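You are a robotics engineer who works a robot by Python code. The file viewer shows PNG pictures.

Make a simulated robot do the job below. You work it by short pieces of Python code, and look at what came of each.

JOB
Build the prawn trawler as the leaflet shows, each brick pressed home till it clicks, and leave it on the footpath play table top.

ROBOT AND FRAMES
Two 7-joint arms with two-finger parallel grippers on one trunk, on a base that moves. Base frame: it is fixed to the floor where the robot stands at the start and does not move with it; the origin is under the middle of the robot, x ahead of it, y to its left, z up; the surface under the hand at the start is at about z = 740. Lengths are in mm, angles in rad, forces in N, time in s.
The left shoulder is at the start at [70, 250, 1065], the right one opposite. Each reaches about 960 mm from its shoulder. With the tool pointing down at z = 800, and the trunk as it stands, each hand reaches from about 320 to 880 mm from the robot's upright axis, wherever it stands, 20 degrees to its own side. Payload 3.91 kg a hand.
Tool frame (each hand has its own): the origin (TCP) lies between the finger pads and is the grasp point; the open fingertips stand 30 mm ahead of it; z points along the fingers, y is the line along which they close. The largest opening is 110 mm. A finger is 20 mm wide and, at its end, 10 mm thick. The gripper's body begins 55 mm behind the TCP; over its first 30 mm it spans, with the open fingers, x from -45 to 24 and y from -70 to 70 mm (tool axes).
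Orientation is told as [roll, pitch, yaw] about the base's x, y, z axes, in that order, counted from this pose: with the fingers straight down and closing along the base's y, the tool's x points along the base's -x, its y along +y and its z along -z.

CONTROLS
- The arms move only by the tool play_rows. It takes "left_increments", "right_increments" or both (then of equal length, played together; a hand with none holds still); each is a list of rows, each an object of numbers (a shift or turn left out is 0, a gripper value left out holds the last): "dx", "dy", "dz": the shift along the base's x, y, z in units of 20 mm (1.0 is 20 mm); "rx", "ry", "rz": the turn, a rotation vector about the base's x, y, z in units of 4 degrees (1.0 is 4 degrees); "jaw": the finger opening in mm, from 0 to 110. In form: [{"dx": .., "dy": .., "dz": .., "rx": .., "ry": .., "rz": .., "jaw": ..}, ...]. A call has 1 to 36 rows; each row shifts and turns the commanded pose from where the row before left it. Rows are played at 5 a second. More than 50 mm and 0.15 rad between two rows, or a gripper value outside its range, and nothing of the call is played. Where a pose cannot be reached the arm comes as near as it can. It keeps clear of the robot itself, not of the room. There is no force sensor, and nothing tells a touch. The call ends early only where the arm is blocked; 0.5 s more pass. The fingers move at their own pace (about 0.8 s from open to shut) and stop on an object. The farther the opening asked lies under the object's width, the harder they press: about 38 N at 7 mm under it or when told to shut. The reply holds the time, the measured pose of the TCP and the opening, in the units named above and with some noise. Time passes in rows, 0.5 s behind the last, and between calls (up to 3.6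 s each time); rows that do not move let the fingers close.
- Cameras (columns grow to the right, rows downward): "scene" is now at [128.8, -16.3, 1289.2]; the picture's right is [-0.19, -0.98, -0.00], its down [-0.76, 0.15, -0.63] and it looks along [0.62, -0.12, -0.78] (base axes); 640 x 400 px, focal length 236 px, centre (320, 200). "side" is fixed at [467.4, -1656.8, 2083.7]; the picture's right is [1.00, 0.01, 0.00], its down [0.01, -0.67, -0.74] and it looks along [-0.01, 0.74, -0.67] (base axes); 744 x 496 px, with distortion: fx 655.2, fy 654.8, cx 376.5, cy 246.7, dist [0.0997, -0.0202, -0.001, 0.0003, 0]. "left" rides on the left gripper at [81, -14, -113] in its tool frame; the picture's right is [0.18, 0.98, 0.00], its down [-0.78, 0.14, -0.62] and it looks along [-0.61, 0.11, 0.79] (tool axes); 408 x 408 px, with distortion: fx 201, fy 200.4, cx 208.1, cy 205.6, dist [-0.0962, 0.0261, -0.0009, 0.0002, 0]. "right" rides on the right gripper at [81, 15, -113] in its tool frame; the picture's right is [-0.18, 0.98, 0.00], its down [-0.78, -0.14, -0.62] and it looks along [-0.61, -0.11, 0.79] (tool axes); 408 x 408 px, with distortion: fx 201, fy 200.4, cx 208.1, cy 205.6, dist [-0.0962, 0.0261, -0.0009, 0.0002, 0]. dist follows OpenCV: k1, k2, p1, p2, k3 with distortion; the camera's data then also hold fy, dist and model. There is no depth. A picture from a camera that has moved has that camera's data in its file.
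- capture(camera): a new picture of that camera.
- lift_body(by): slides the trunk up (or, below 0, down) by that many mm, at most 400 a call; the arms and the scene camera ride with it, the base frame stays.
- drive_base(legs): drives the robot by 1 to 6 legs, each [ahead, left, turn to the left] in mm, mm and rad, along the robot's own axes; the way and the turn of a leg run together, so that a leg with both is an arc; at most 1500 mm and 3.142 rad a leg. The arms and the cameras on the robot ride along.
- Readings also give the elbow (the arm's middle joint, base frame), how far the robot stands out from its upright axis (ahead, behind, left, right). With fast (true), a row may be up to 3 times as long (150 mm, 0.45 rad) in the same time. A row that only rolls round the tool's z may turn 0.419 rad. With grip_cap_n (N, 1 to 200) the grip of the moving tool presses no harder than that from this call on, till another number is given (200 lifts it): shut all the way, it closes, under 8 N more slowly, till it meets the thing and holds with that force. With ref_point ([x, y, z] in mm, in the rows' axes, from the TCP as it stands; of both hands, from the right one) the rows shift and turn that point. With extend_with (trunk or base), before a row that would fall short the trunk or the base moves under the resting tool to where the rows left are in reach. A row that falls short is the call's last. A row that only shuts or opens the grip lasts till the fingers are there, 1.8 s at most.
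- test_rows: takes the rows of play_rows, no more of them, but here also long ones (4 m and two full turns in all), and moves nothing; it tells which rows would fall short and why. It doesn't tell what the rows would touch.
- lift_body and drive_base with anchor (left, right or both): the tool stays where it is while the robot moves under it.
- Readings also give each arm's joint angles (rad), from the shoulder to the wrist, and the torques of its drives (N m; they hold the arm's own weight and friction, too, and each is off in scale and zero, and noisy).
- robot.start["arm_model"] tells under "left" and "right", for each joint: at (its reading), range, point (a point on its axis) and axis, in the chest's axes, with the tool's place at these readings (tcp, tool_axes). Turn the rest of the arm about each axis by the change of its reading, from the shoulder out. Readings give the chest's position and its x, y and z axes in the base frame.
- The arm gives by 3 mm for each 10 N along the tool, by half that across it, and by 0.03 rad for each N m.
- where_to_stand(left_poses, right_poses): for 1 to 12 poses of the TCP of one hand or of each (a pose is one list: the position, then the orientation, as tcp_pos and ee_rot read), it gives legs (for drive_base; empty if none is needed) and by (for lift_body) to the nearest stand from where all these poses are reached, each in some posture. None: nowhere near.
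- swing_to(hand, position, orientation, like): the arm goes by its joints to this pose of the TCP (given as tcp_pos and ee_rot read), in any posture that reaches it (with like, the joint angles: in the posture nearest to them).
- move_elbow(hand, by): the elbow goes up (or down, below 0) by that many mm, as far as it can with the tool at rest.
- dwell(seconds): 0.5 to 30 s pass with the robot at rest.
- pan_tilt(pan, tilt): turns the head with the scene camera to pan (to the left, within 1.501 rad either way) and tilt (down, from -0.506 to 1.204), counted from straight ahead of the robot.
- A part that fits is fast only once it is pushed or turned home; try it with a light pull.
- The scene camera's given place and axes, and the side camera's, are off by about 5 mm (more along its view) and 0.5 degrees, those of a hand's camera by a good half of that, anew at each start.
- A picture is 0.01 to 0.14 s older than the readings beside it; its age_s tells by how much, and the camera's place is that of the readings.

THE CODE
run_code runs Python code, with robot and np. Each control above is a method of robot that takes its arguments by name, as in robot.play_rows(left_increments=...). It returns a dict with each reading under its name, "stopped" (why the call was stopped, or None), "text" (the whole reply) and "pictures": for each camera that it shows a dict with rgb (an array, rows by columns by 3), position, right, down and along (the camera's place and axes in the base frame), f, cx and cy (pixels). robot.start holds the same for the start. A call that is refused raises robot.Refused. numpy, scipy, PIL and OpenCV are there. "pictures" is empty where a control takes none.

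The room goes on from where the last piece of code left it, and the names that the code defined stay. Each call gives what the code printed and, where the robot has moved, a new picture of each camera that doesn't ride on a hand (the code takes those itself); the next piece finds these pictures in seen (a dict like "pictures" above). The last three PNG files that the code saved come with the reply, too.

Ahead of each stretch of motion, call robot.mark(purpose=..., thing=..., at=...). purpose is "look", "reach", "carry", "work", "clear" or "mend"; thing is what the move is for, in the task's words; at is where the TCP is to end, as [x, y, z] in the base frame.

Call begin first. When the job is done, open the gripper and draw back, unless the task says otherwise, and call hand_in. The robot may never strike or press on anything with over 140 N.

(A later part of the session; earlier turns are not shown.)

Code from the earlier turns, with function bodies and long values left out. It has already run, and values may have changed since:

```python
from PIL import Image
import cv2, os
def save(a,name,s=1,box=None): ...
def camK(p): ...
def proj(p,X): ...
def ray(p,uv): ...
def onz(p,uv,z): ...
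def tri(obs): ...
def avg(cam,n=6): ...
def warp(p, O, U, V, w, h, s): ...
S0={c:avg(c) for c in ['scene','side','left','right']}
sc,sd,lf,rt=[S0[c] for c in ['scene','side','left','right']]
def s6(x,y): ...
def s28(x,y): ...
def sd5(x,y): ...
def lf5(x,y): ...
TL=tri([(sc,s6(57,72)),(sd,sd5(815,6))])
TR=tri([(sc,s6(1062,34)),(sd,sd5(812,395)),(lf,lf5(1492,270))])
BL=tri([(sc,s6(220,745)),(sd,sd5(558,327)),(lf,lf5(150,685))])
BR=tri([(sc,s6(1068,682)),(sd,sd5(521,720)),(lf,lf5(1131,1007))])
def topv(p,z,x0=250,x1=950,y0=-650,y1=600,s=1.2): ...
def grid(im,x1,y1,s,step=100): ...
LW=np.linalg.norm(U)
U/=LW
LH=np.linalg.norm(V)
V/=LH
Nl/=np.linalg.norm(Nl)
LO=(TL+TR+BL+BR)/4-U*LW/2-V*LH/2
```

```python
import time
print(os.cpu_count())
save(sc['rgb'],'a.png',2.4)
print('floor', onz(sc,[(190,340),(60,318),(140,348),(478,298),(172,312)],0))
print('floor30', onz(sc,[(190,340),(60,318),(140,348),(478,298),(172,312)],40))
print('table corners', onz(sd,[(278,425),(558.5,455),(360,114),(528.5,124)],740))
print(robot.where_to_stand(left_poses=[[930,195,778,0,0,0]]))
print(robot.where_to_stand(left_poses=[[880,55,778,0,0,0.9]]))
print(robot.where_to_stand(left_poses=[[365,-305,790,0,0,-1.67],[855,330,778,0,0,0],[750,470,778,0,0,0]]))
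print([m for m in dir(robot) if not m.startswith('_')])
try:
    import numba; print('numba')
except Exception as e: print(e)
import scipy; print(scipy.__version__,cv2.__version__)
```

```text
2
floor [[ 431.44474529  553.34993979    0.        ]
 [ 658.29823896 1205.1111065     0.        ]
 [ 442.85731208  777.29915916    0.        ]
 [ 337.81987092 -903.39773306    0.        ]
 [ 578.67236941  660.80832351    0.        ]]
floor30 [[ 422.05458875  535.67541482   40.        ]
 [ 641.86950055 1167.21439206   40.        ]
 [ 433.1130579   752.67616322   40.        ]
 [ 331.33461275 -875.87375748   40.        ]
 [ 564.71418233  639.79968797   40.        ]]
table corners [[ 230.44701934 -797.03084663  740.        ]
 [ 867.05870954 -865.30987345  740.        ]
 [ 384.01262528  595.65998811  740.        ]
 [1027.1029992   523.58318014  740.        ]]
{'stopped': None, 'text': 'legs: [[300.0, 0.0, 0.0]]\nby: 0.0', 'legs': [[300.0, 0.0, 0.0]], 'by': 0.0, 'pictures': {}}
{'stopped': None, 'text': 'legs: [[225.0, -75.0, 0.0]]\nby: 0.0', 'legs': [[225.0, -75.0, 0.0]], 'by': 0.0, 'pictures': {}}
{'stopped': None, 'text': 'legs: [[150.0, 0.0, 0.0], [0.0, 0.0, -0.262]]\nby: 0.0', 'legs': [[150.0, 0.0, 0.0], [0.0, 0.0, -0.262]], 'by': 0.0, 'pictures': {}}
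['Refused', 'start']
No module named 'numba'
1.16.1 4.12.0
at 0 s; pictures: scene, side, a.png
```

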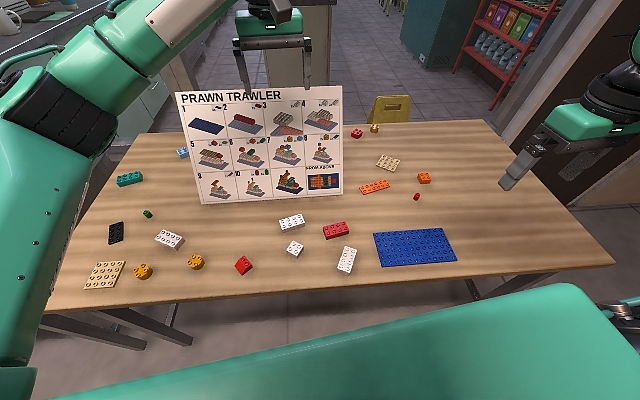

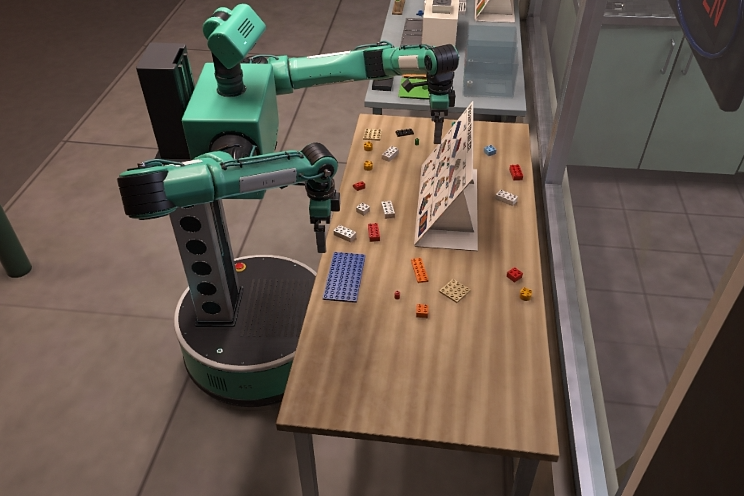

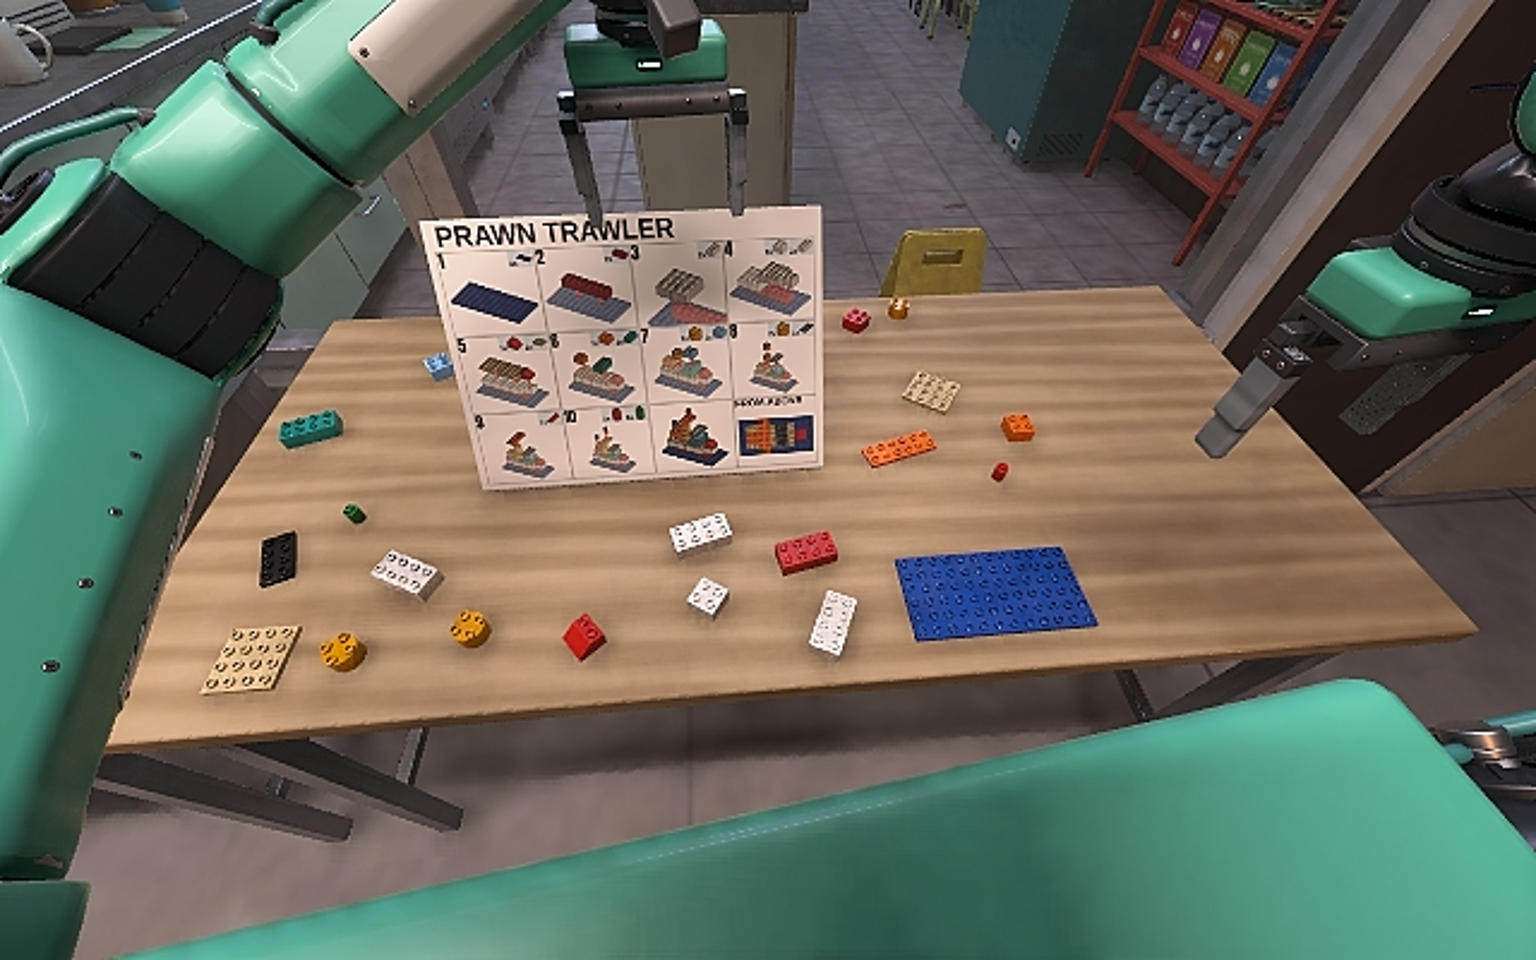

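```python
from scipy.spatial.transform import Rotation as Rot
from scipy.optimize import least_squares
def sd3(x,y): return (100+x/3-.5,y/3-.5)
def ony(p,uv,y):
    C,v=ray(p,uv); return C+v*((y-C[1])/v[:,1])[:,None]
print(ony(sd,[sd3(247,357),sd3(477,368),sd3(490,595)],-175), ony(sd,[sd3(520,193),sd3(310,190)],175))
AM=robot.start['arm_model']
R0=np.diag([-1.,1,-1])
def rpy2R(r): return Rot.from_euler('xyz',r).as_matrix()@R0
def R2rpy(R): return Rot.from_matrix(R@R0.T).as_euler('xyz')
def rodr(a,t):
    a=np.asarray(a,float);a=a/np.linalg.norm(a);K=np.array([[0,-a[2],a[1]],[a[2],0,-a[0]],[-a[1],a[0],0]])
    return np.eye(3)+np.sin(t)*K+(1-np.cos(t))*K@K
def fk(h,q):
    m=AM[h];R=np.eye(3);t=np.zeros(3);pts=[];axs=[]
    for i in range(7):
        p=np.array(m['point'][i]);a=np.array(m['axis'][i])
        pts.append(R@p+t);axs.append(R@a)
        Ri=rodr(a,SG*(q[i]-m['at'][i]))
        t=R@(p-Ri@p)+t;R=R@Ri
    return R@np.array(m['tcp'])+t,R@np.array(m['tool_axes']).T,np.array(pts),np.array(axs)
SG=1
st=robot.start
for h in ['left','right']:
    p,R,pts,axs=fk(h,st[h+'_joint angles']); print(p+st['chest position'],st[h+'_tcp_pos'],R2rpy(R))
    print(fk(h,np.zeros(7))[2].round(0),fk(h,np.zeros(7))[3].round(2),fk(h,np.zeros(7))[1].round(2))
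r=robot.test_rows(left_increments=[dict(dx=-5,dy=0,dz=-5)],right_increments=[dict(dx=5,dy=0,dz=-10)])
print(r)
```

```text
[[ -46.18012814 -175.         1181.05362238]
 [ 148.87451065 -175.         1173.22065146]
 [ 130.31856804 -175.          925.30649783]] [[ 141.82495294  175.         1158.2982936 ]
 [ -65.8947223   175.         1158.16026284]]
[ 626.65679883  -25.16994382 1080.29689583] [627.9, -26.0, 1080.6] [ 0.0009661  -0.0024437   0.00058441]
[[  68.  175.   -2.]
 [  68.  251.   -2.]
 [  69.  251. -122.]
 [  89.  251. -402.]
 [  69.  250. -520.]
 [  70.  250. -772.]
 [  70.  250. -827.]] [[ 0. -1.  0.]
 [ 1.  0.  0.]
 [-0.  0.  1.]
 [ 0. -1.  0.]
 [-0.  0.  1.]
 [-0. -1.  0.]
 [-0.  0.  1.]] [[-1.  0.  0.]
 [ 0.  1. -0.]
 [-0. -0. -1.]]
[ 325.79377775 -426.75119107 1032.14606026] [327.1, -425.8, 1032.4] [ 0.00083888 -0.00383939  0.00215365]
[[  68. -174.   -1.]
 [  68. -249.   -1.]
 [  69. -249. -121.]
 [  89. -249. -401.]
 [  69. -250. -520.]
 [  70. -250. -771.]
 [  70. -250. -826.]] [[ 0. -1.  0.]
 [-1. -0. -0.]
 [ 0. -0. -1.]
 [ 0. -1.  0.]
 [ 0. -0. -1.]
 [ 0. -1.  0.]
 [ 0. -0. -1.]] [[-1. -0.  0.]
 [-0.  1. -0.]
 [-0. -0. -1.]]
{'stopped': None, 'text': 'every row is in reach', 'every row is in reach': '', 'pictures': {}}
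at 0 s; pictures: scene, side
```

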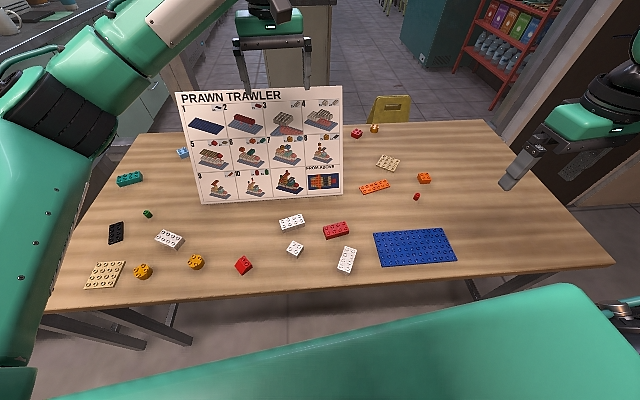

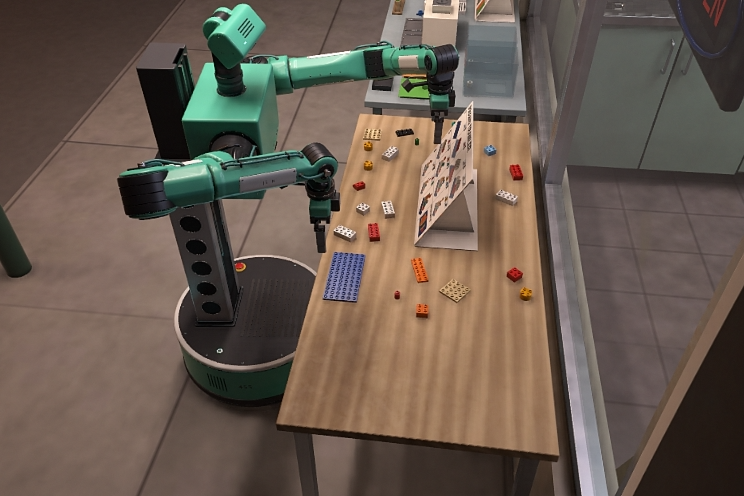

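```python
import warnings; warnings.filterwarnings('ignore')
RNG=np.array(AM['left']['range'])
def wrap(a): return (np.asarray(a)+np.pi)%(2*np.pi)-np.pi
def Rz(a): return rodr([0,0,1],a)
def ik_all(h,pos,R,stand,sw=np.radians(np.arange(-180,180,5))):
    # stand: x,y,heading,chest z ; swivel 0 = elbow up, + = outward
    s=1 if h=='left' else -1
    B=Rz(stand[2]);c=np.array([stand[0],stand[1],stand[3]])
    p=B.T@(np.array(pos,float)-c);Rc=B.T@R
    S=np.array([68.4,250.*s,-1.3]);W=p-190*Rc[:,2]
    d=np.linalg.norm(W-S);l1=np.hypot(400,20);l2=np.hypot(370,20)
    if d>l1+l2-.01 or d<100: return []
    ang=np.pi-np.arccos((l1*l1+l2*l2-d*d)/(2*l1*l2))
    q4=ang+np.arctan2(20,400)+np.arctan2(20,370)
    R4=rodr([0,-1,0],q4);e0=np.array([20,0,-400.]);w0=e0+R4@np.array([-20,0,-370.])
    def fr(w,e):
        a=w/np.linalg.norm(w);b=e-a*(a@e);b/=np.linalg.norm(b);return np.c_[a,b,np.cross(a,b)]
    F0=fr(w0,e0);a=(W-S)/d;up=np.array([0,0,1.])-a*a[2];up/=np.linalg.norm(up);out=np.cross(up,a)*s
    res=[]
    for t in sw:
        b=up*np.cos(t)+out*np.sin(t);Rs=np.c_[a,b,np.cross(a,b)]@F0.T
        al,be,ga=Rot.from_matrix(Rs).as_euler('YXZ')
        Rw=(Rs@R4).T@Rc@R0.T;wa,wb,wc=Rot.from_matrix(Rw).as_euler('ZYZ')
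        for (A,Bb,G) in [(al,be,ga),(al+np.pi,np.pi-be,ga+np.pi)]:
            for (x,y,z) in [(wa,wb,wc),(wa+np.pi,-wb,wc+np.pi)]:
                q=wrap([-A,s*Bb,s*G,q4,s*x,-y,s*z])
                mg=np.min(np.minimum(q-RNG[:,0],RNG[:,1]-q))
                if mg>0: res.append(dict(sw=t,q=q,mg=mg,S=B@S+c,E=B@(S+Rs@e0)+c,W=B@W+c))
    return res
LP=np.array([LO+U*a+V*b for a in np.linspace(0,LW,42) for b in np.linspace(0,LH,30)])
def segd(P,a,b):
    d=b-a;t=np.clip((P-a)@d/(d@d),0,1);return np.linalg.norm(P-a-t[:,None]*d,axis=1).min()
def clr(r): return min(segd(LP,r['S'],r['E']),segd(LP,r['E'],r['W']))
def chestd(r,stand):
    B=Rz(stand[2]);c=np.array([stand[0],stand[1],stand[3]])
    pts=np.r_[np.linspace(r['S']+(r['E']-r['S'])*.4,r['E'],8),np.linspace(r['E'],r['W'],10)]
    p=(pts-c)@B;lo=np.array([-60,-175,-140]);hi=np.array([140,175,100])
    return np.linalg.norm(np.maximum(0,np.maximum(lo-p,p-hi)),axis=1).min()
def yawR(y): return Rz(y)@R0
for h in ['left','right']:
    rs=ik_all(h,st[h+'_tcp_pos'],rpy2R(st[h+'_ee_rot']),[1.8,-2,0,1066],np.radians(np.arange(-180,180,1)))
    b=min(rs,key=lambda r:np.abs(r['q']-st[h+'_joint angles']).max()) if rs else None
    print(b and (np.degrees(b['sw']),b['q'].round(2),b['E'].round()),st[h+'_joint angles'])
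def summ(h,pos,yaw,stand):
    rs=[r for r in ik_all(h,pos,yawR(yaw),stand,np.radians(np.arange(-30,121,10))) if r['q'][5]<0]
    return ' '.join('%d:%d/%d/%.1f'%(round(np.degrees(r['sw'])),clr(r),chestd(r,stand),r['mg']) for r in rs)
for stand in [(230,0,0,1150),(260,0,0,1200),(300,0,0,1200),(280,100,0,1200),(300,150,0,1230)]:
    print(stand)
    print(' L red  ',summ('left',(930,195,775),np.pi/2,stand))
    print(' L white',summ('left',(880,55,775),0.9,stand))
    print(' R white',summ('right',(880,55,775),0.9,stand))
```

```text
(np.float64(107.0), array([ 1.68,  0.1 , -1.16,  1.22,  1.53, -2.  ,  1.13]), array([ 467.,  270., 1117.])) [1.672, 0.099, -1.15, 1.225, 1.518, -2.011, 1.136]
(np.float64(70.0), array([ 0.44,  2.13, -0.21,  2.31,  2.14, -1.43,  0.51]), array([-1.000e+00, -5.920e+02,  1.263e+03])) [0.456, 2.128, -0.227, 2.314, 2.128, -1.436, 0.511]
(230, 0, 0, 1150)
 L red   40:94/140/0.1 50:92/147/0.2 60:89/152/0.4 70:87/156/0.6 80:85/158/0.7 90:84/158/0.7 100:82/155/0.6 110:81/151/0.5 120:77/144/0.4
 L white 40:78/118/0.1 50:71/126/0.2 60:60/132/0.4 70:46/137/0.6 80:29/139/0.7 90:8/139/0.7 100:4/137/0.6 110:5/132/0.5 120:1/125/0.4
 R white 40:84/96/0.1 50:81/102/0.3 60:74/107/0.4 70:64/110/0.4 80:48/112/0.4 90:28/112/0.4 100:3/110/0.5 110:2/105/0.4 120:3/100/0.4
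(260, 0, 0, 1200)
 L red   40:110/141/0.0 50:107/148/0.2 60:103/154/0.4 70:99/158/0.6 80:95/160/0.6 90:91/159/0.7 100:87/156/0.6 110:84/151/0.5 120:80/144/0.4
 L white 40:93/118/0.1 50:87/126/0.2 60:77/132/0.4 70:64/137/0.5 80:46/139/0.7 90:26/139/0.7 100:8/136/0.6 110:6/131/0.5 120:3/124/0.4
 R white 40:100/95/0.1 50:98/102/0.2 60:93/107/0.4 70:85/110/0.4 80:72/111/0.4 90:52/111/0.5 100:28/109/0.5 110:7/104/0.5 120:6/98/0.4
(300, 0, 0, 1200)
 L red   40:125/145/0.0 50:121/153/0.2 60:118/160/0.4 70:114/164/0.5 80:110/167/0.5 90:106/166/0.6 100:101/164/0.6 110:98/158/0.5 120:93/150/0.4
 L white 40:106/119/0.1 50:100/128/0.2 60:92/136/0.3 70:79/141/0.5 80:60/144/0.7 90:42/144/0.7 100:29/141/0.6 110:27/136/0.5 120:22/129/0.4
 R white 40:115/96/0.1 50:114/104/0.2 60:112/110/0.4 70:106/114/0.4 80:95/116/0.5 90:75/116/0.5 100:54/114/0.5 110:40/109/0.5 120:36/102/0.4
(280, 100, 0, 1200)
 L red   40:123/124/0.1 50:123/132/0.2 60:122/137/0.4 70:120/141/0.5 80:118/143/0.5 90:115/143/0.5 100:112/140/0.5 110:109/136/0.5 120:105/129/0.4
 L white 40:95/98/0.1 50:90/105/0.2 60:83/111/0.4 70:72/115/0.4 80:57/117/0.5 90:43/116/0.5 100:31/114/0.5 110:28/109/0.5 120:26/103/0.4
 R white 40:111/117/0.1 50:109/125/0.2 60:104/132/0.4 70:94/137/0.5 80:78/139/0.7 90:54/139/0.7 100:24/137/0.6 110:10/132/0.5 120:6/124/0.4
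(300, 150, 0, 1230)
 L red   40:132/114/0.1 50:132/121/0.2 60:131/126/0.4 70:130/130/0.4 80:128/132/0.4 90:125/131/0.4 100:122/129/0.4 110:118/124/0.5 120:113/117/0.5
 L white 40:98/87/0.1 50:95/93/0.2 60:89/97/0.3 70:80/101/0.3 80:67/102/0.4 90:54/102/0.4 100:41/99/0.4 110:32/95/0.4 120:29/88/0.4
 R white 40:118/127/0.0 50:115/135/0.2 60:109/142/0.3 70:100/147/0.5 80:84/150/0.7 90:60/150/0.8 100:29/148/0.6 110:4/143/0.5 120:4/135/0.4
at 0 s; pictures: none, as the robot has not moved
```

```python
lf=avg('left',24)
LS=8
LI=warp(lf,LO-U*5-V*5,U,V,LW+10,LH+10,LS)
def pan(i,j,im=None):
    im=LI if im is None else im
    x0=int((60+i*348.5)/3.5*LS);y0=int((118+j*301)/3.5*LS)
    return im[y0:y0+690,x0:x0+800].copy()
save(np.r_[np.c_[pan(1,0).transpose(0,2,1),pan(2,0).transpose(0,2,1)].transpose(0,2,1),np.c_[pan(3,0).transpose(0,2,1),pan(0,1).transpose(0,2,1)].transpose(0,2,1)],'a.png')
save(np.vstack([np.hstack([pan(1,1),pan(2,1)]),np.hstack([pan(3,1),pan(1,2)])]),'b.png')
save(np.hstack([pan(2,2),pan(3,2)]),'c.png')
```

```text
at 0 s; pictures: a.png, b.png, c.png
```

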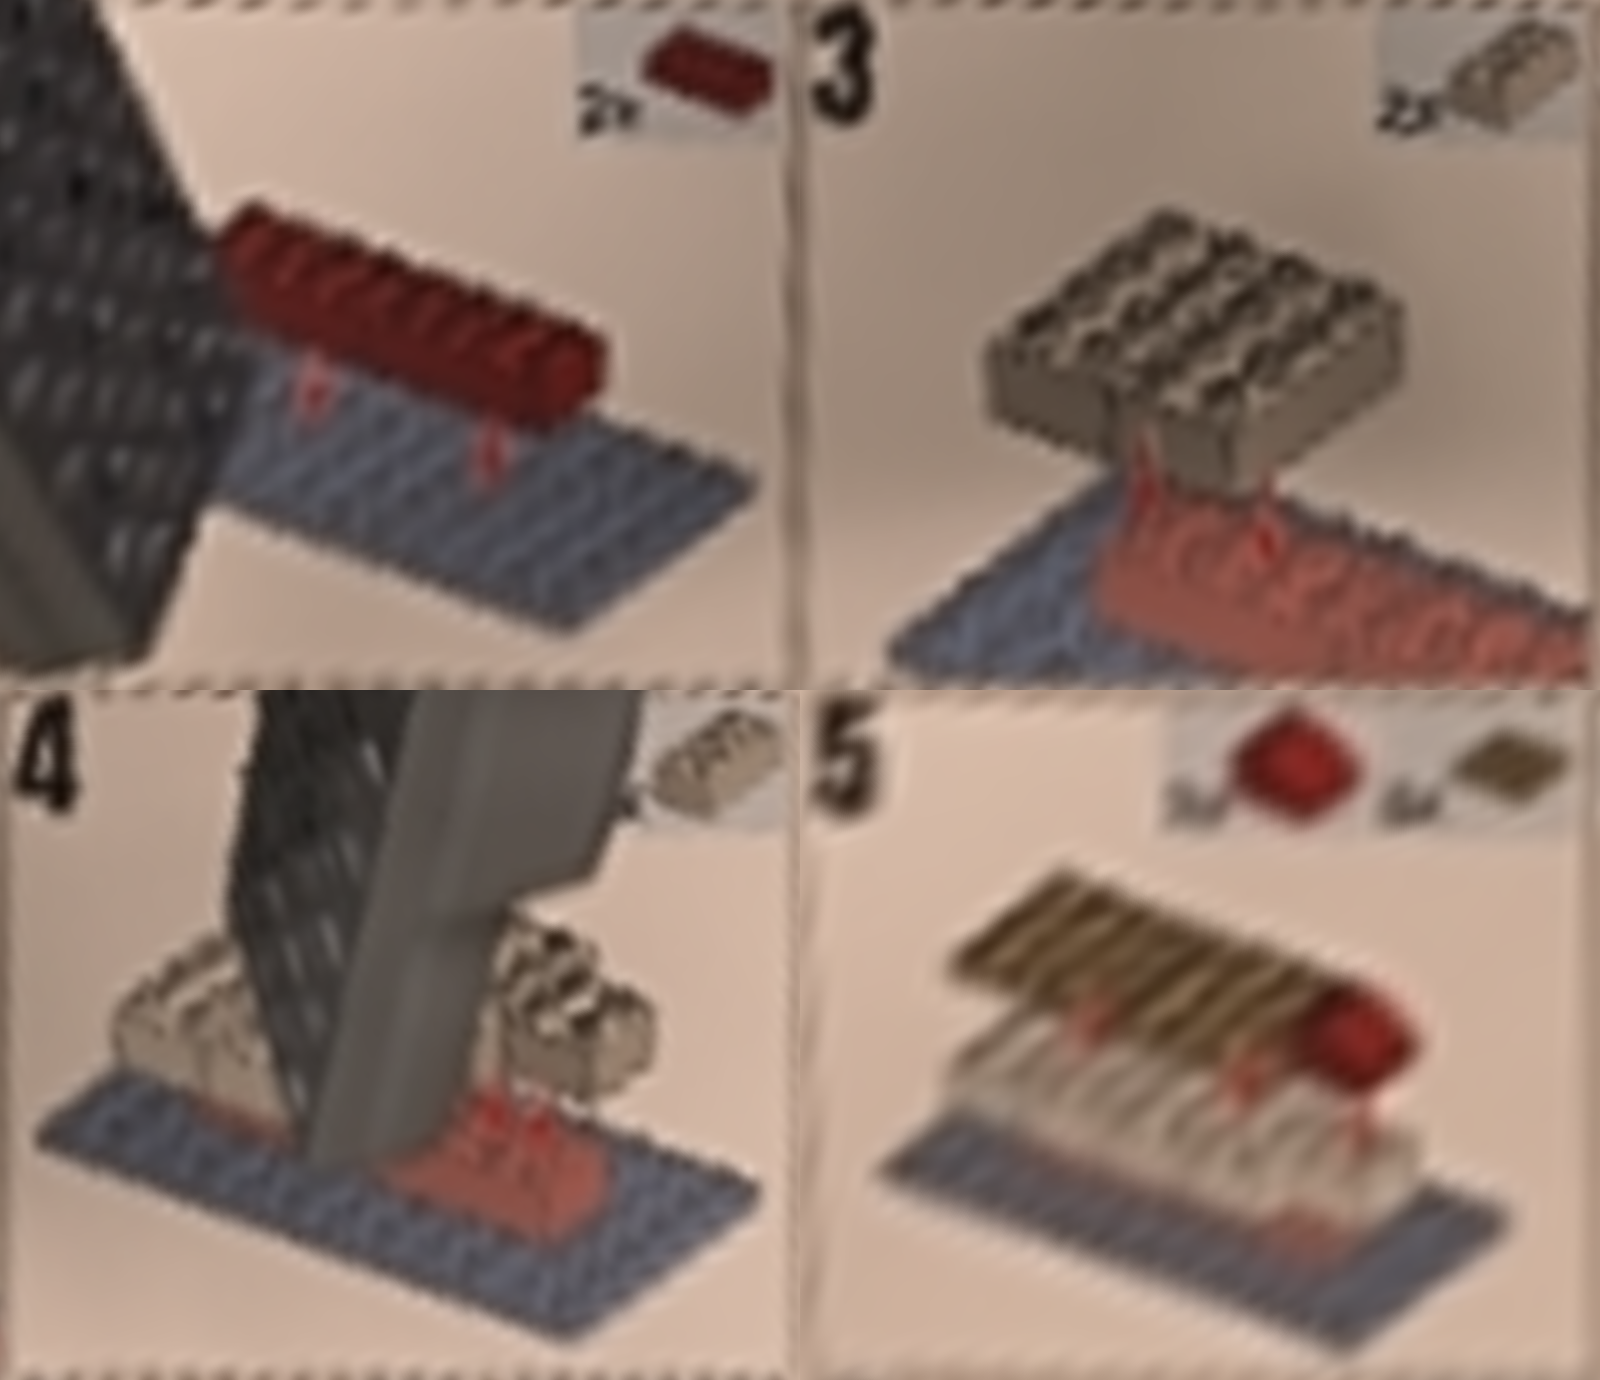

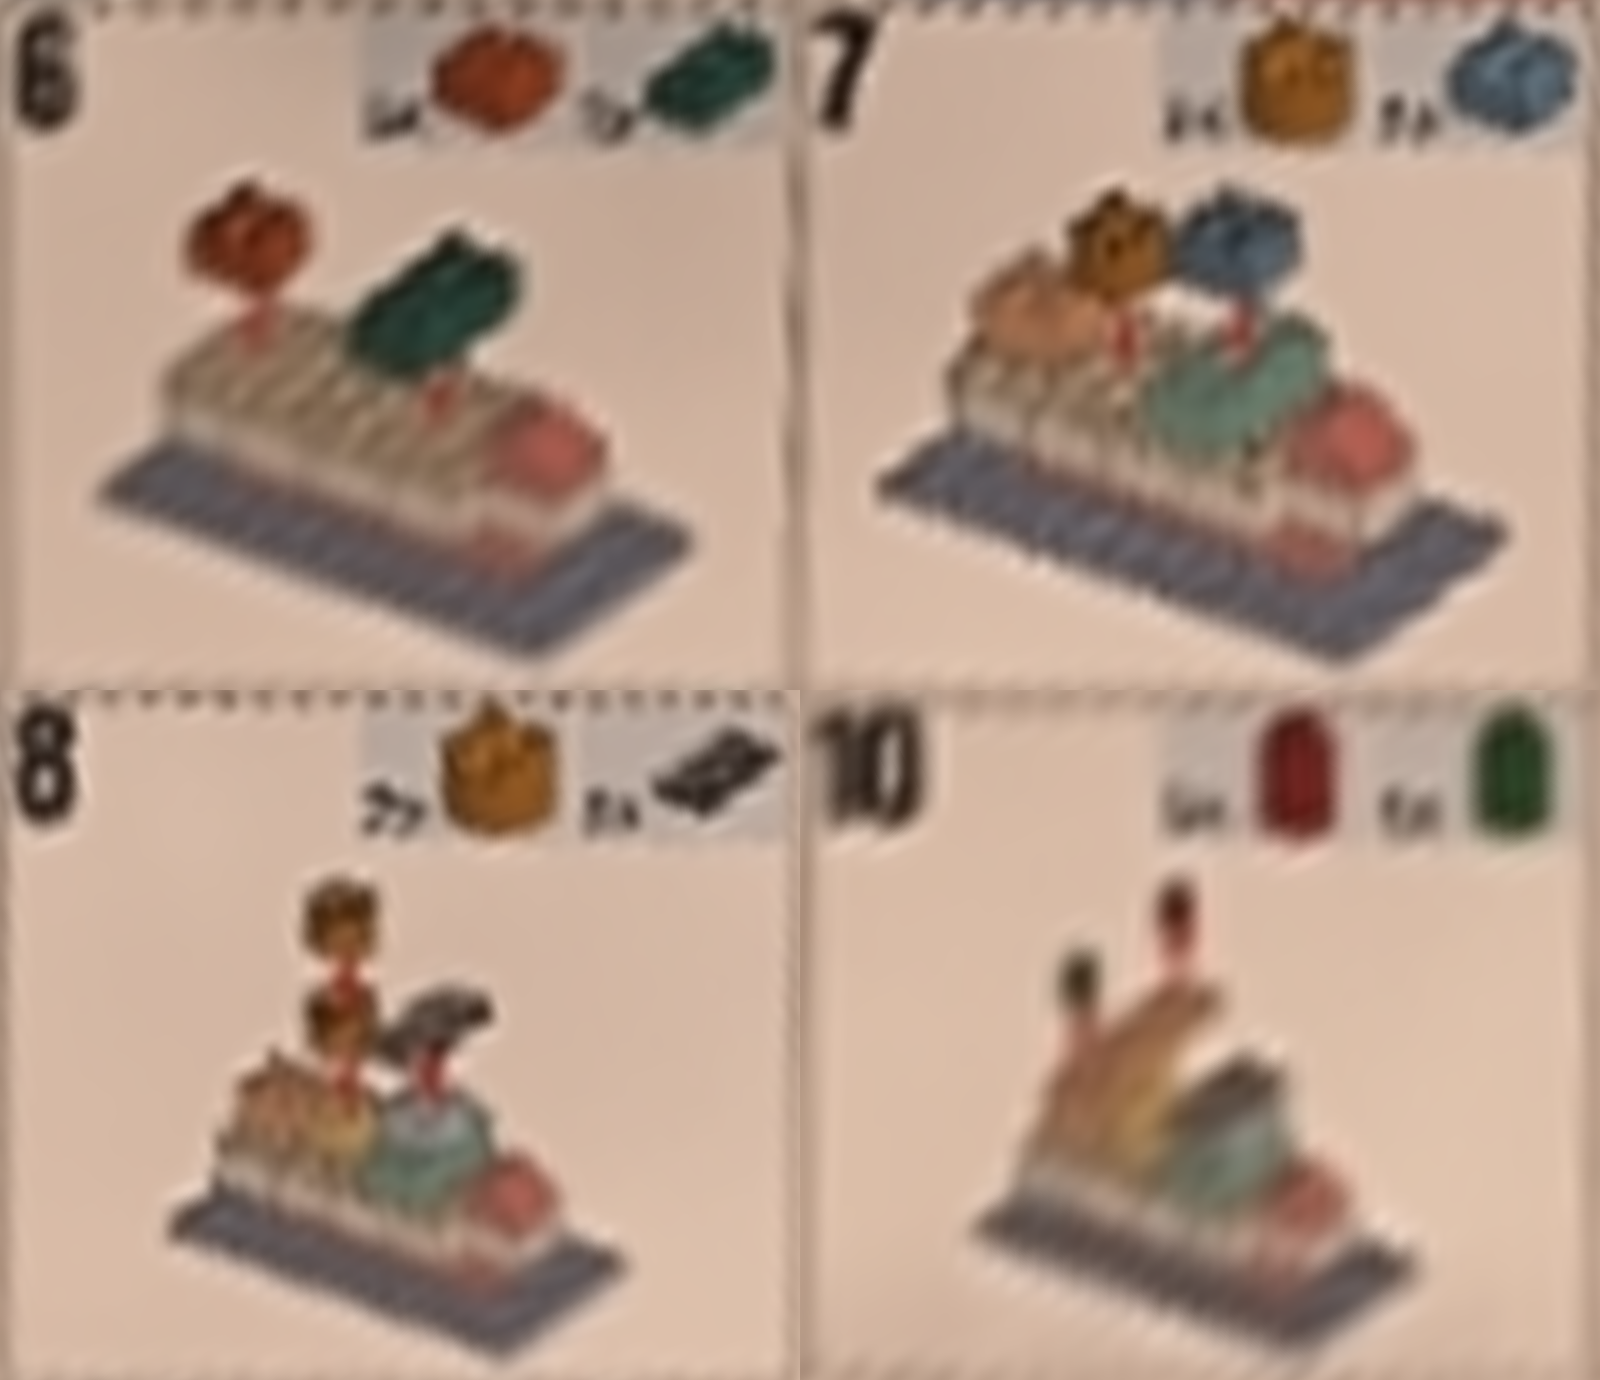

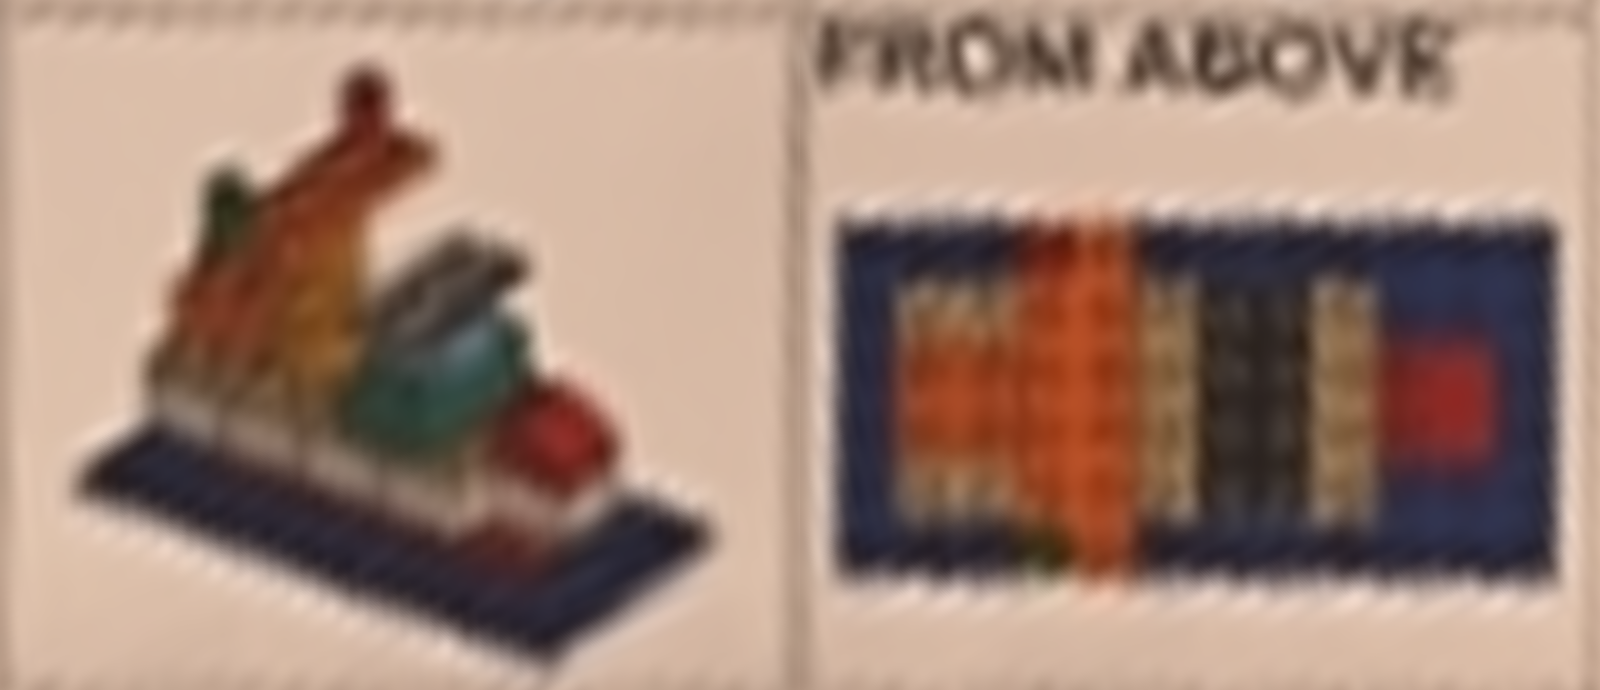

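```python
PT=16.;HB=19.2;HP=6.4
# name,u0,v0,nu,nv,w0,h   (w=0: top of base plate)
MODEL={'base':(0,0,12,6,-HP,HP),'red1':(2,2,4,2,0,HB),'red2':(6,2,4,2,0,HB),
'w1':(1,1,2,4,HB,HB),'w2':(3,1,2,4,HB,HB),'w3':(5,1,2,4,HB,HB),'w4':(7,1,2,4,HB,HB),'w5':(9,2,2,2,HB,HB),
'tan1':(1,1,4,4,2*HB,HP),'tan2':(5,1,4,4,2*HB,HP),'slope':(9,2,2,2,2*HB,HB),
'or':(1,2,2,2,2*HB+HP,HB),'teal':(6,1,2,4,2*HB+HP,HB),'y1':(3,2,2,2,2*HB+HP,HB),'lb':(6,2,2,2,3*HB+HP,HB),
'y2':(3,2,2,2,3*HB+HP,HB),'y3':(3,2,2,2,4*HB+HP,HB),'blk':(6,1,2,4,4*HB+HP,HP),'boom':(3,0,2,6,5*HB+HP,HP),
'rl':(3,5,1,1,5*HB+2*HP,HB),'gl':(3,0,1,1,5*HB+2*HP,HB)}
def ortho(par,X):
    az,el,s,x0,y0=par;X=np.asarray(X,float)
    r=np.array([np.cos(az),np.sin(az),0]);up=np.array([-np.sin(az)*np.sin(el),np.cos(az)*np.sin(el),np.cos(el)])
    return np.stack([x0+s*X@r,y0-s*X@up],-1)
def ov(im,corn,names,lift={}):
    X=np.array([[0,0,-3],[192,0,-HP],[192,96,-3]])
    par=least_squares(lambda p:(ortho(p,X)-corn).ravel(),[.6,.5,3,100,400]).x
    print(np.degrees(par[:2]),par[2:])
    for n in names:
        u,v,a,b,w,h=MODEL[n];w+=lift.get(n,0);u*=16;v*=16;a*=16;b*=16
        for L in ([(u,v,w+h),(u+a,v,w+h),(u+a,v+b,w+h),(u,v+b,w+h),(u,v,w+h),(u,v,w),(u+a,v,w),(u+a,v+b,w),(u+a,v+b,w+h)],[(u+a,v,w),(u+a,v,w+h)]):
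            cv2.polylines(im,[ortho(par,L).round().astype(np.int32)],False,(0,255,255),1,cv2.LINE_AA)
    return im
A=ov(pan(3,0),[(35,445),(570,655),(763,500)],['base','red1','red2','w1','w2'])
B=ov(pan(2,1),[(72,488),(540,668),(712,532)],['base','red2','w1','w4','w5','slope','or','teal','y1','lb'],{'y1':30,'lb':30})
C=ov(pan(2,2),[(72,487),(545,668),(718,535)],['base','w5','slope','or','teal','y1','lb','y2','y3','blk','boom','rl','gl'])
D=ov(pan(0,1),[(76,480),(540,668),(712,532)],['base','red2','w1','w2','w3','w4','w5','slope','tan1','tan2'],{'slope':30,'tan1':30,'tan2':30})
save(np.vstack([np.hstack([A,D]),np.hstack([B,C])]),'a.png')
```

```text
[35.18238187 32.02173169] [  3.42562164  34.46005135 434.87330366]
[35.11244964 31.32918264] [  3.00734663  71.08979143 477.85724339]
[35.47443185 30.68152204] [  3.04166445  71.45071705 477.6754391 ]
[35.83752019 32.31627058] [  2.99762927  75.44883045 471.00470416]
at 0 s; pictures: a.png
```

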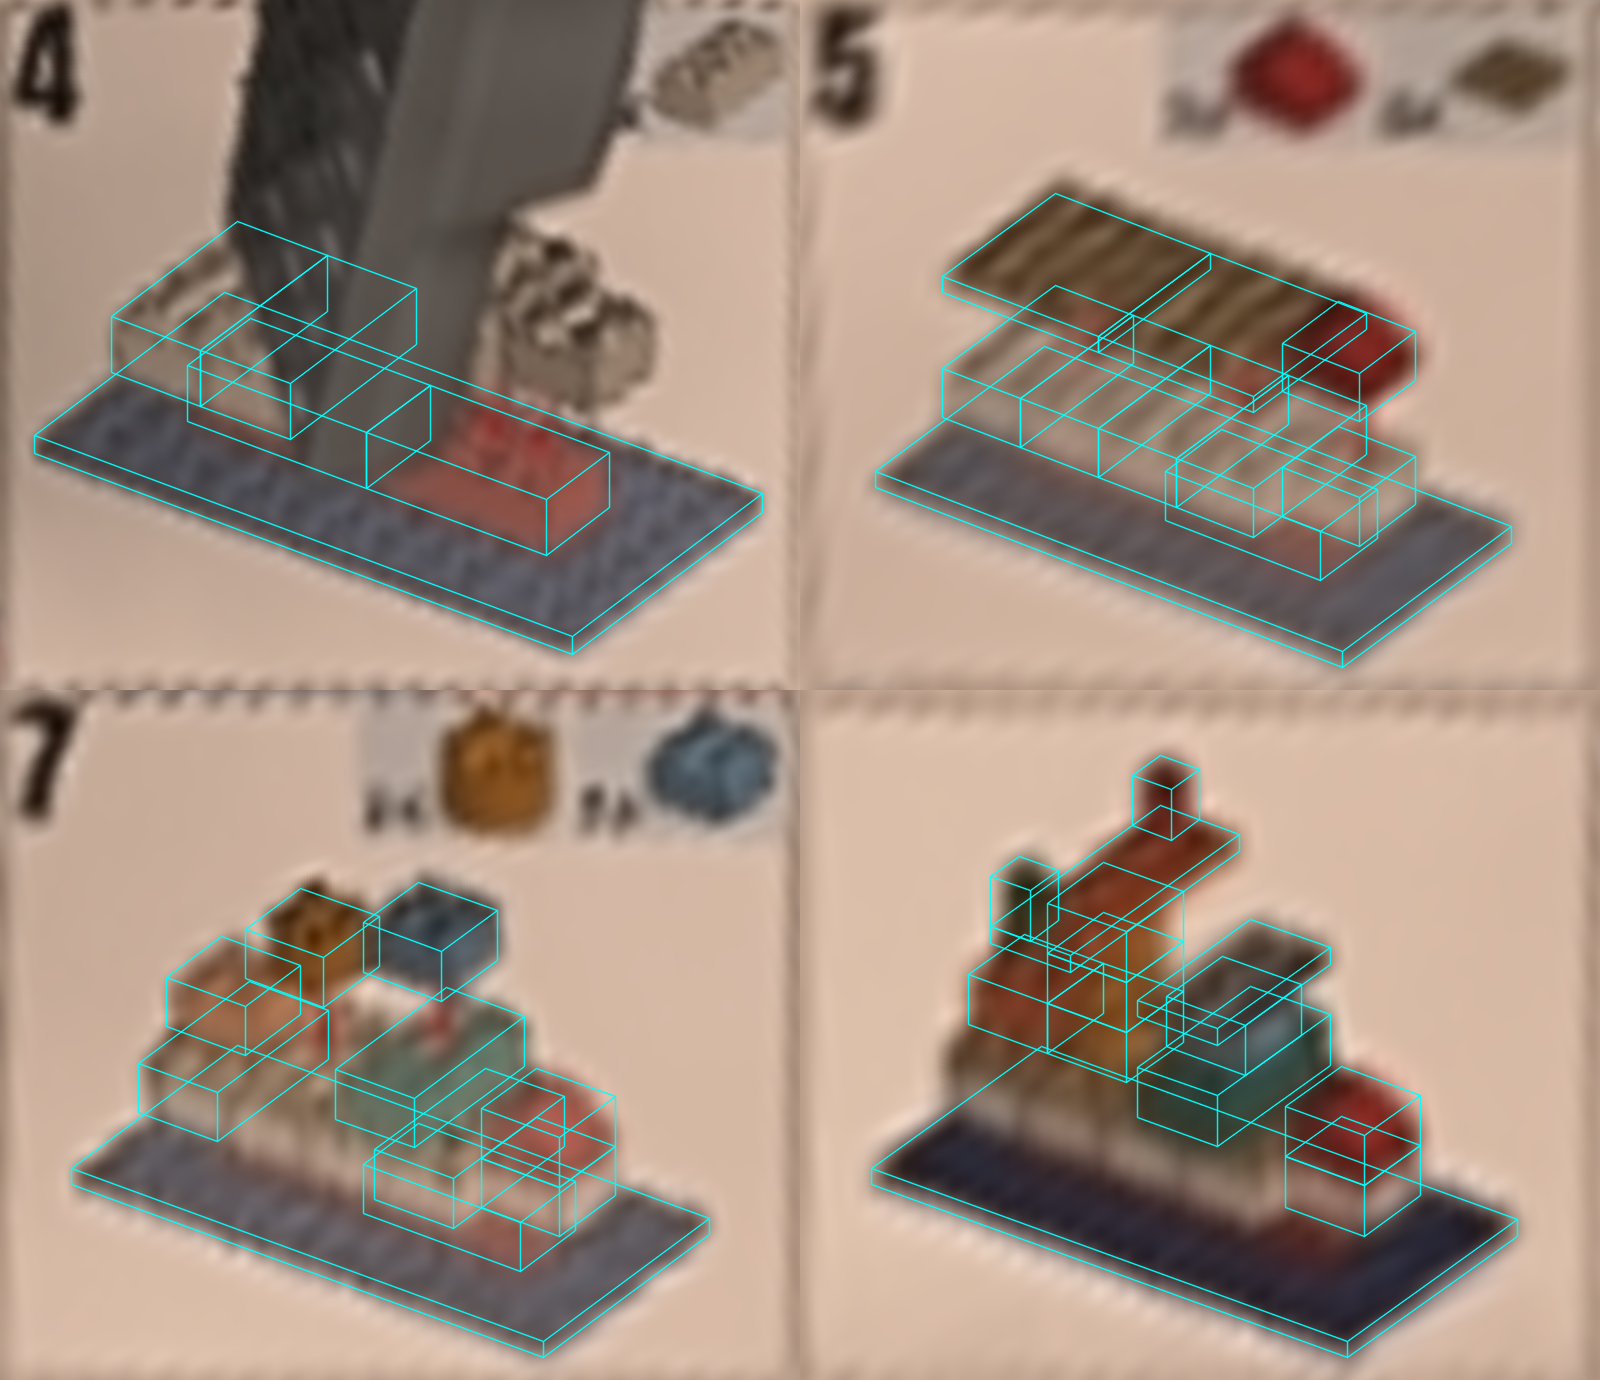

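```python
print('wall base',onz(sd,[sd3(1415,900),sd3(1490,1250),sd3(1345,550)],0))
def snap(h,n=6):
    rs=[robot.capture(camera=h) for i in range(n)]
    ps=[r['pictures'][h] for r in rs]
    p=dict(ps[-1]); p['img']=np.mean([q['rgb'].astype(np.float32) for q in ps],0); p['rgb']=np.clip(p['img']+.5,0,255).astype(np.uint8)
    for k in ['position','right','down','along']: p[k]=np.mean([q[k] for q in ps],0)
    if h in('left','right'):
        T=np.array([r[h+'_tcp_pos'] for r in rs]);p['tcp']=T.mean(0);p['tcp_sd']=T.std(0)
        p['R']=Rot.from_matrix([rpy2R(r[h+'_ee_rot']) for r in rs]).mean().as_matrix()
        p['w']=np.mean([r[h+'_width'] for r in rs]);p['h']=h
        p['q']=np.mean([r[h+'_joint angles'] for r in rs],0);p['tau']=np.mean([r[h+'_joint torques'] for r in rs],0)
    return p
ims=[]
for h in ['left','right']:
    p=snap(h,12);K,d,Rc,C=camK(p)
    print(h,p['tcp'],p['tcp_sd'],p['w'],p['R'].T@(C-p['tcp']),(Rc@p['R']).round(4))
    globals()['F0'+h]=p
    s=6;box=(90,130,340,240)
    im=np.array(Image.fromarray(p['rgb']).crop(box).resize(((box[2]-box[0])*s,(box[3]-box[1])*s),Image.BICUBIC))
    for sg in(1,-1):
        for L in ([(10,55*sg,-20),(10,55*sg,30),(-10,55*sg,30),(-10,55*sg,-20)],[(10,55*sg,30),(10,65*sg,30),(10,65*sg,10)]):
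            uv=(proj(p,np.array(L)@p['R'].T+p['tcp'])-box[:2]+.5)*s-.5
            cv2.polylines(im,[uv.round().astype(np.int32)],False,(0,255,255),1,cv2.LINE_AA)
    ims.append(im)
save(np.vstack(ims),'a.png')
```

```text
wall base [[1289.92885214  307.60670456    0.        ]
 [1254.30416044 -271.53807146    0.        ]
 [1344.42979793 1146.92058298    0.        ]]
Traceback (most recent call last):
  File "code10", line 16, in <module>
    p=snap(h,12);K,d,Rc,C=camK(p)
  File "code10", line 9, in snap
    T=np.array([r[h+'_tcp_pos'] for r in rs]);p['tcp']=T.mean(0);p['tcp_sd']=T.std(0)
                ~^^^^^^^^^^^^^^
KeyError: 'left_tcp_pos'
at 0 s; pictures: none, as the robot has not moved
```

```python
for h in['left','right']:
    rs=[robot.capture(camera=h) for i in range(5)]
    print(rs[0].keys())
    for r in rs: print(r['pictures'][h]['position'],r['pictures'][h]['right'],r['pictures'][h]['along'])
    p=st['pictures'].get(h); print(p is None)
    K,d,Rc,C=camK(rs[0]['pictures'][h]);R=rpy2R(st[h+'_ee_rot'])
    print(R.T@(C-st[h+'_tcp_pos']),(Rc@R).round(4))
print(st['left_tcp_pos'],st['left_ee_rot'],st['pictures'].keys())
```

```text
dict_keys(['stopped', 'text', 'taken', 'pictures'])
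[ 547.6  -40.  1193.5] [-0.1791  0.9839  0.001 ] [ 0.6054  0.1111 -0.7882]
[ 547.6  -40.  1193.5] [-0.1791  0.9839  0.001 ] [ 0.6054  0.1111 -0.7882]
[ 547.6  -40.  1193.5] [-0.1791  0.9839  0.001 ] [ 0.6054  0.1111 -0.7882]
[ 547.6  -40.  1193.5] [-0.1791  0.9839  0.001 ] [ 0.6054  0.1111 -0.7882]
[ 547.6  -40.  1193.5] [-0.1791  0.9839  0.001 ] [ 0.6054  0.1111 -0.7882]
False
[  80.41285983  -13.77433286 -112.84741791] [[ 0.1791  0.9838  0.0011]
 [-0.7749  0.1418 -0.616 ]
 [-0.6062  0.1095  0.7878]]
dict_keys(['stopped', 'text', 'taken', 'pictures'])
[ 246.6 -411.3 1144.1] [1.772e-01 9.842e-01 9.000e-04] [ 0.6039 -0.108  -0.7897]
[ 246.6 -411.3 1144.1] [1.772e-01 9.842e-01 9.000e-04] [ 0.6039 -0.108  -0.7897]
[ 246.6 -411.3 1144.1] [1.772e-01 9.842e-01 9.000e-04] [ 0.6039 -0.108  -0.7897]
[ 246.6 -411.3 1144.1] [1.772e-01 9.842e-01 9.000e-04] [ 0.6039 -0.108  -0.7897]
[ 246.6 -411.3 1144.1] [1.772e-01 9.842e-01 9.000e-04] [ 0.6039 -0.108  -0.7897]
False
[  80.58249877   14.88418037 -111.58992816] [[-1.792e-01  9.838e-01  9.000e-04]
 [-7.762e-01 -1.408e-01 -6.145e-01]
 [-6.045e-01 -1.108e-01  7.889e-01]]
[627.9, -26.0, 1080.6] [0.002, 0.001, 0.0] dict_keys(['scene', 'right', 'left', 'side'])
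at 0 s; pictures: none, as the robot has not moved
```

```python
def mount(s):
    az=np.radians(10.33)*s;t=np.radians(38.0)
    rgt=np.array([-np.sin(az),np.cos(az),0]);rad=np.array([np.cos(az),np.sin(az),0])
    al=-rad*np.sin(t)+np.array([0,0,np.cos(t)])
    return np.array([rgt,np.cross(al,rgt),al]),np.array([80.7,14.6*s,-112.7])
MNT={'left':mount(-1),'right':mount(1)}
def snap(h,n=6):
    ps=[robot.capture(camera=h)['pictures'][h] for i in range(n)]
    p=dict(ps[-1]); p['img']=np.mean([q['rgb'].astype(np.float32) for q in ps],0); p['rgb']=np.clip(p['img']+.5,0,255).astype(np.uint8)
    p['h']=h
    if h in MNT:
        K,d,Rc,C=camK(p);p['R']=Rc.T@MNT[h][0];p['tcp']=C-p['R']@MNT[h][1]
    return p
def zoom(p,box,s):
    return np.array(Image.fromarray(p['rgb']).crop(box).resize((int((box[2]-box[0])*s),int((box[3]-box[1])*s)),Image.BICUBIC))
def line(im,p,X,box,s,col=(0,255,255)):
    uv=(proj(p,X)-box[:2]+.5)*s-.5
    cv2.polylines(im,[(uv*16).round().astype(np.int32)],False,col,1,cv2.LINE_AA,4)
ims=[]
for h in ['left','right']:
    p=snap(h,12);print(h,p['tcp'],R2rpy(p['R']))
    globals()['F0'+h]=p
    s=6;box=(90,140,340,250)
    im=zoom(p,box,s)
    for sg in(1,-1):
        for L in ([(10,55*sg,-20),(10,55*sg,30),(-10,55*sg,30),(-10,55*sg,-20)],[(10,55*sg,30),(10,65*sg,30),(10,65*sg,10)]):
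            line(im,p,np.array(L)@p['R'].T+p['tcp'],box,s)
    ims.append(im)
save(np.vstack(ims),'a.png')
```

```text
left [ 628.25796001  -25.30565316 1080.78216797] [ 0.00099372  0.00040155 -0.00021868]
right [ 327.03962932 -425.56963504 1031.171777  ] [0.00139613 0.00258148 0.00215118]
at 0 s; pictures: a.png
```

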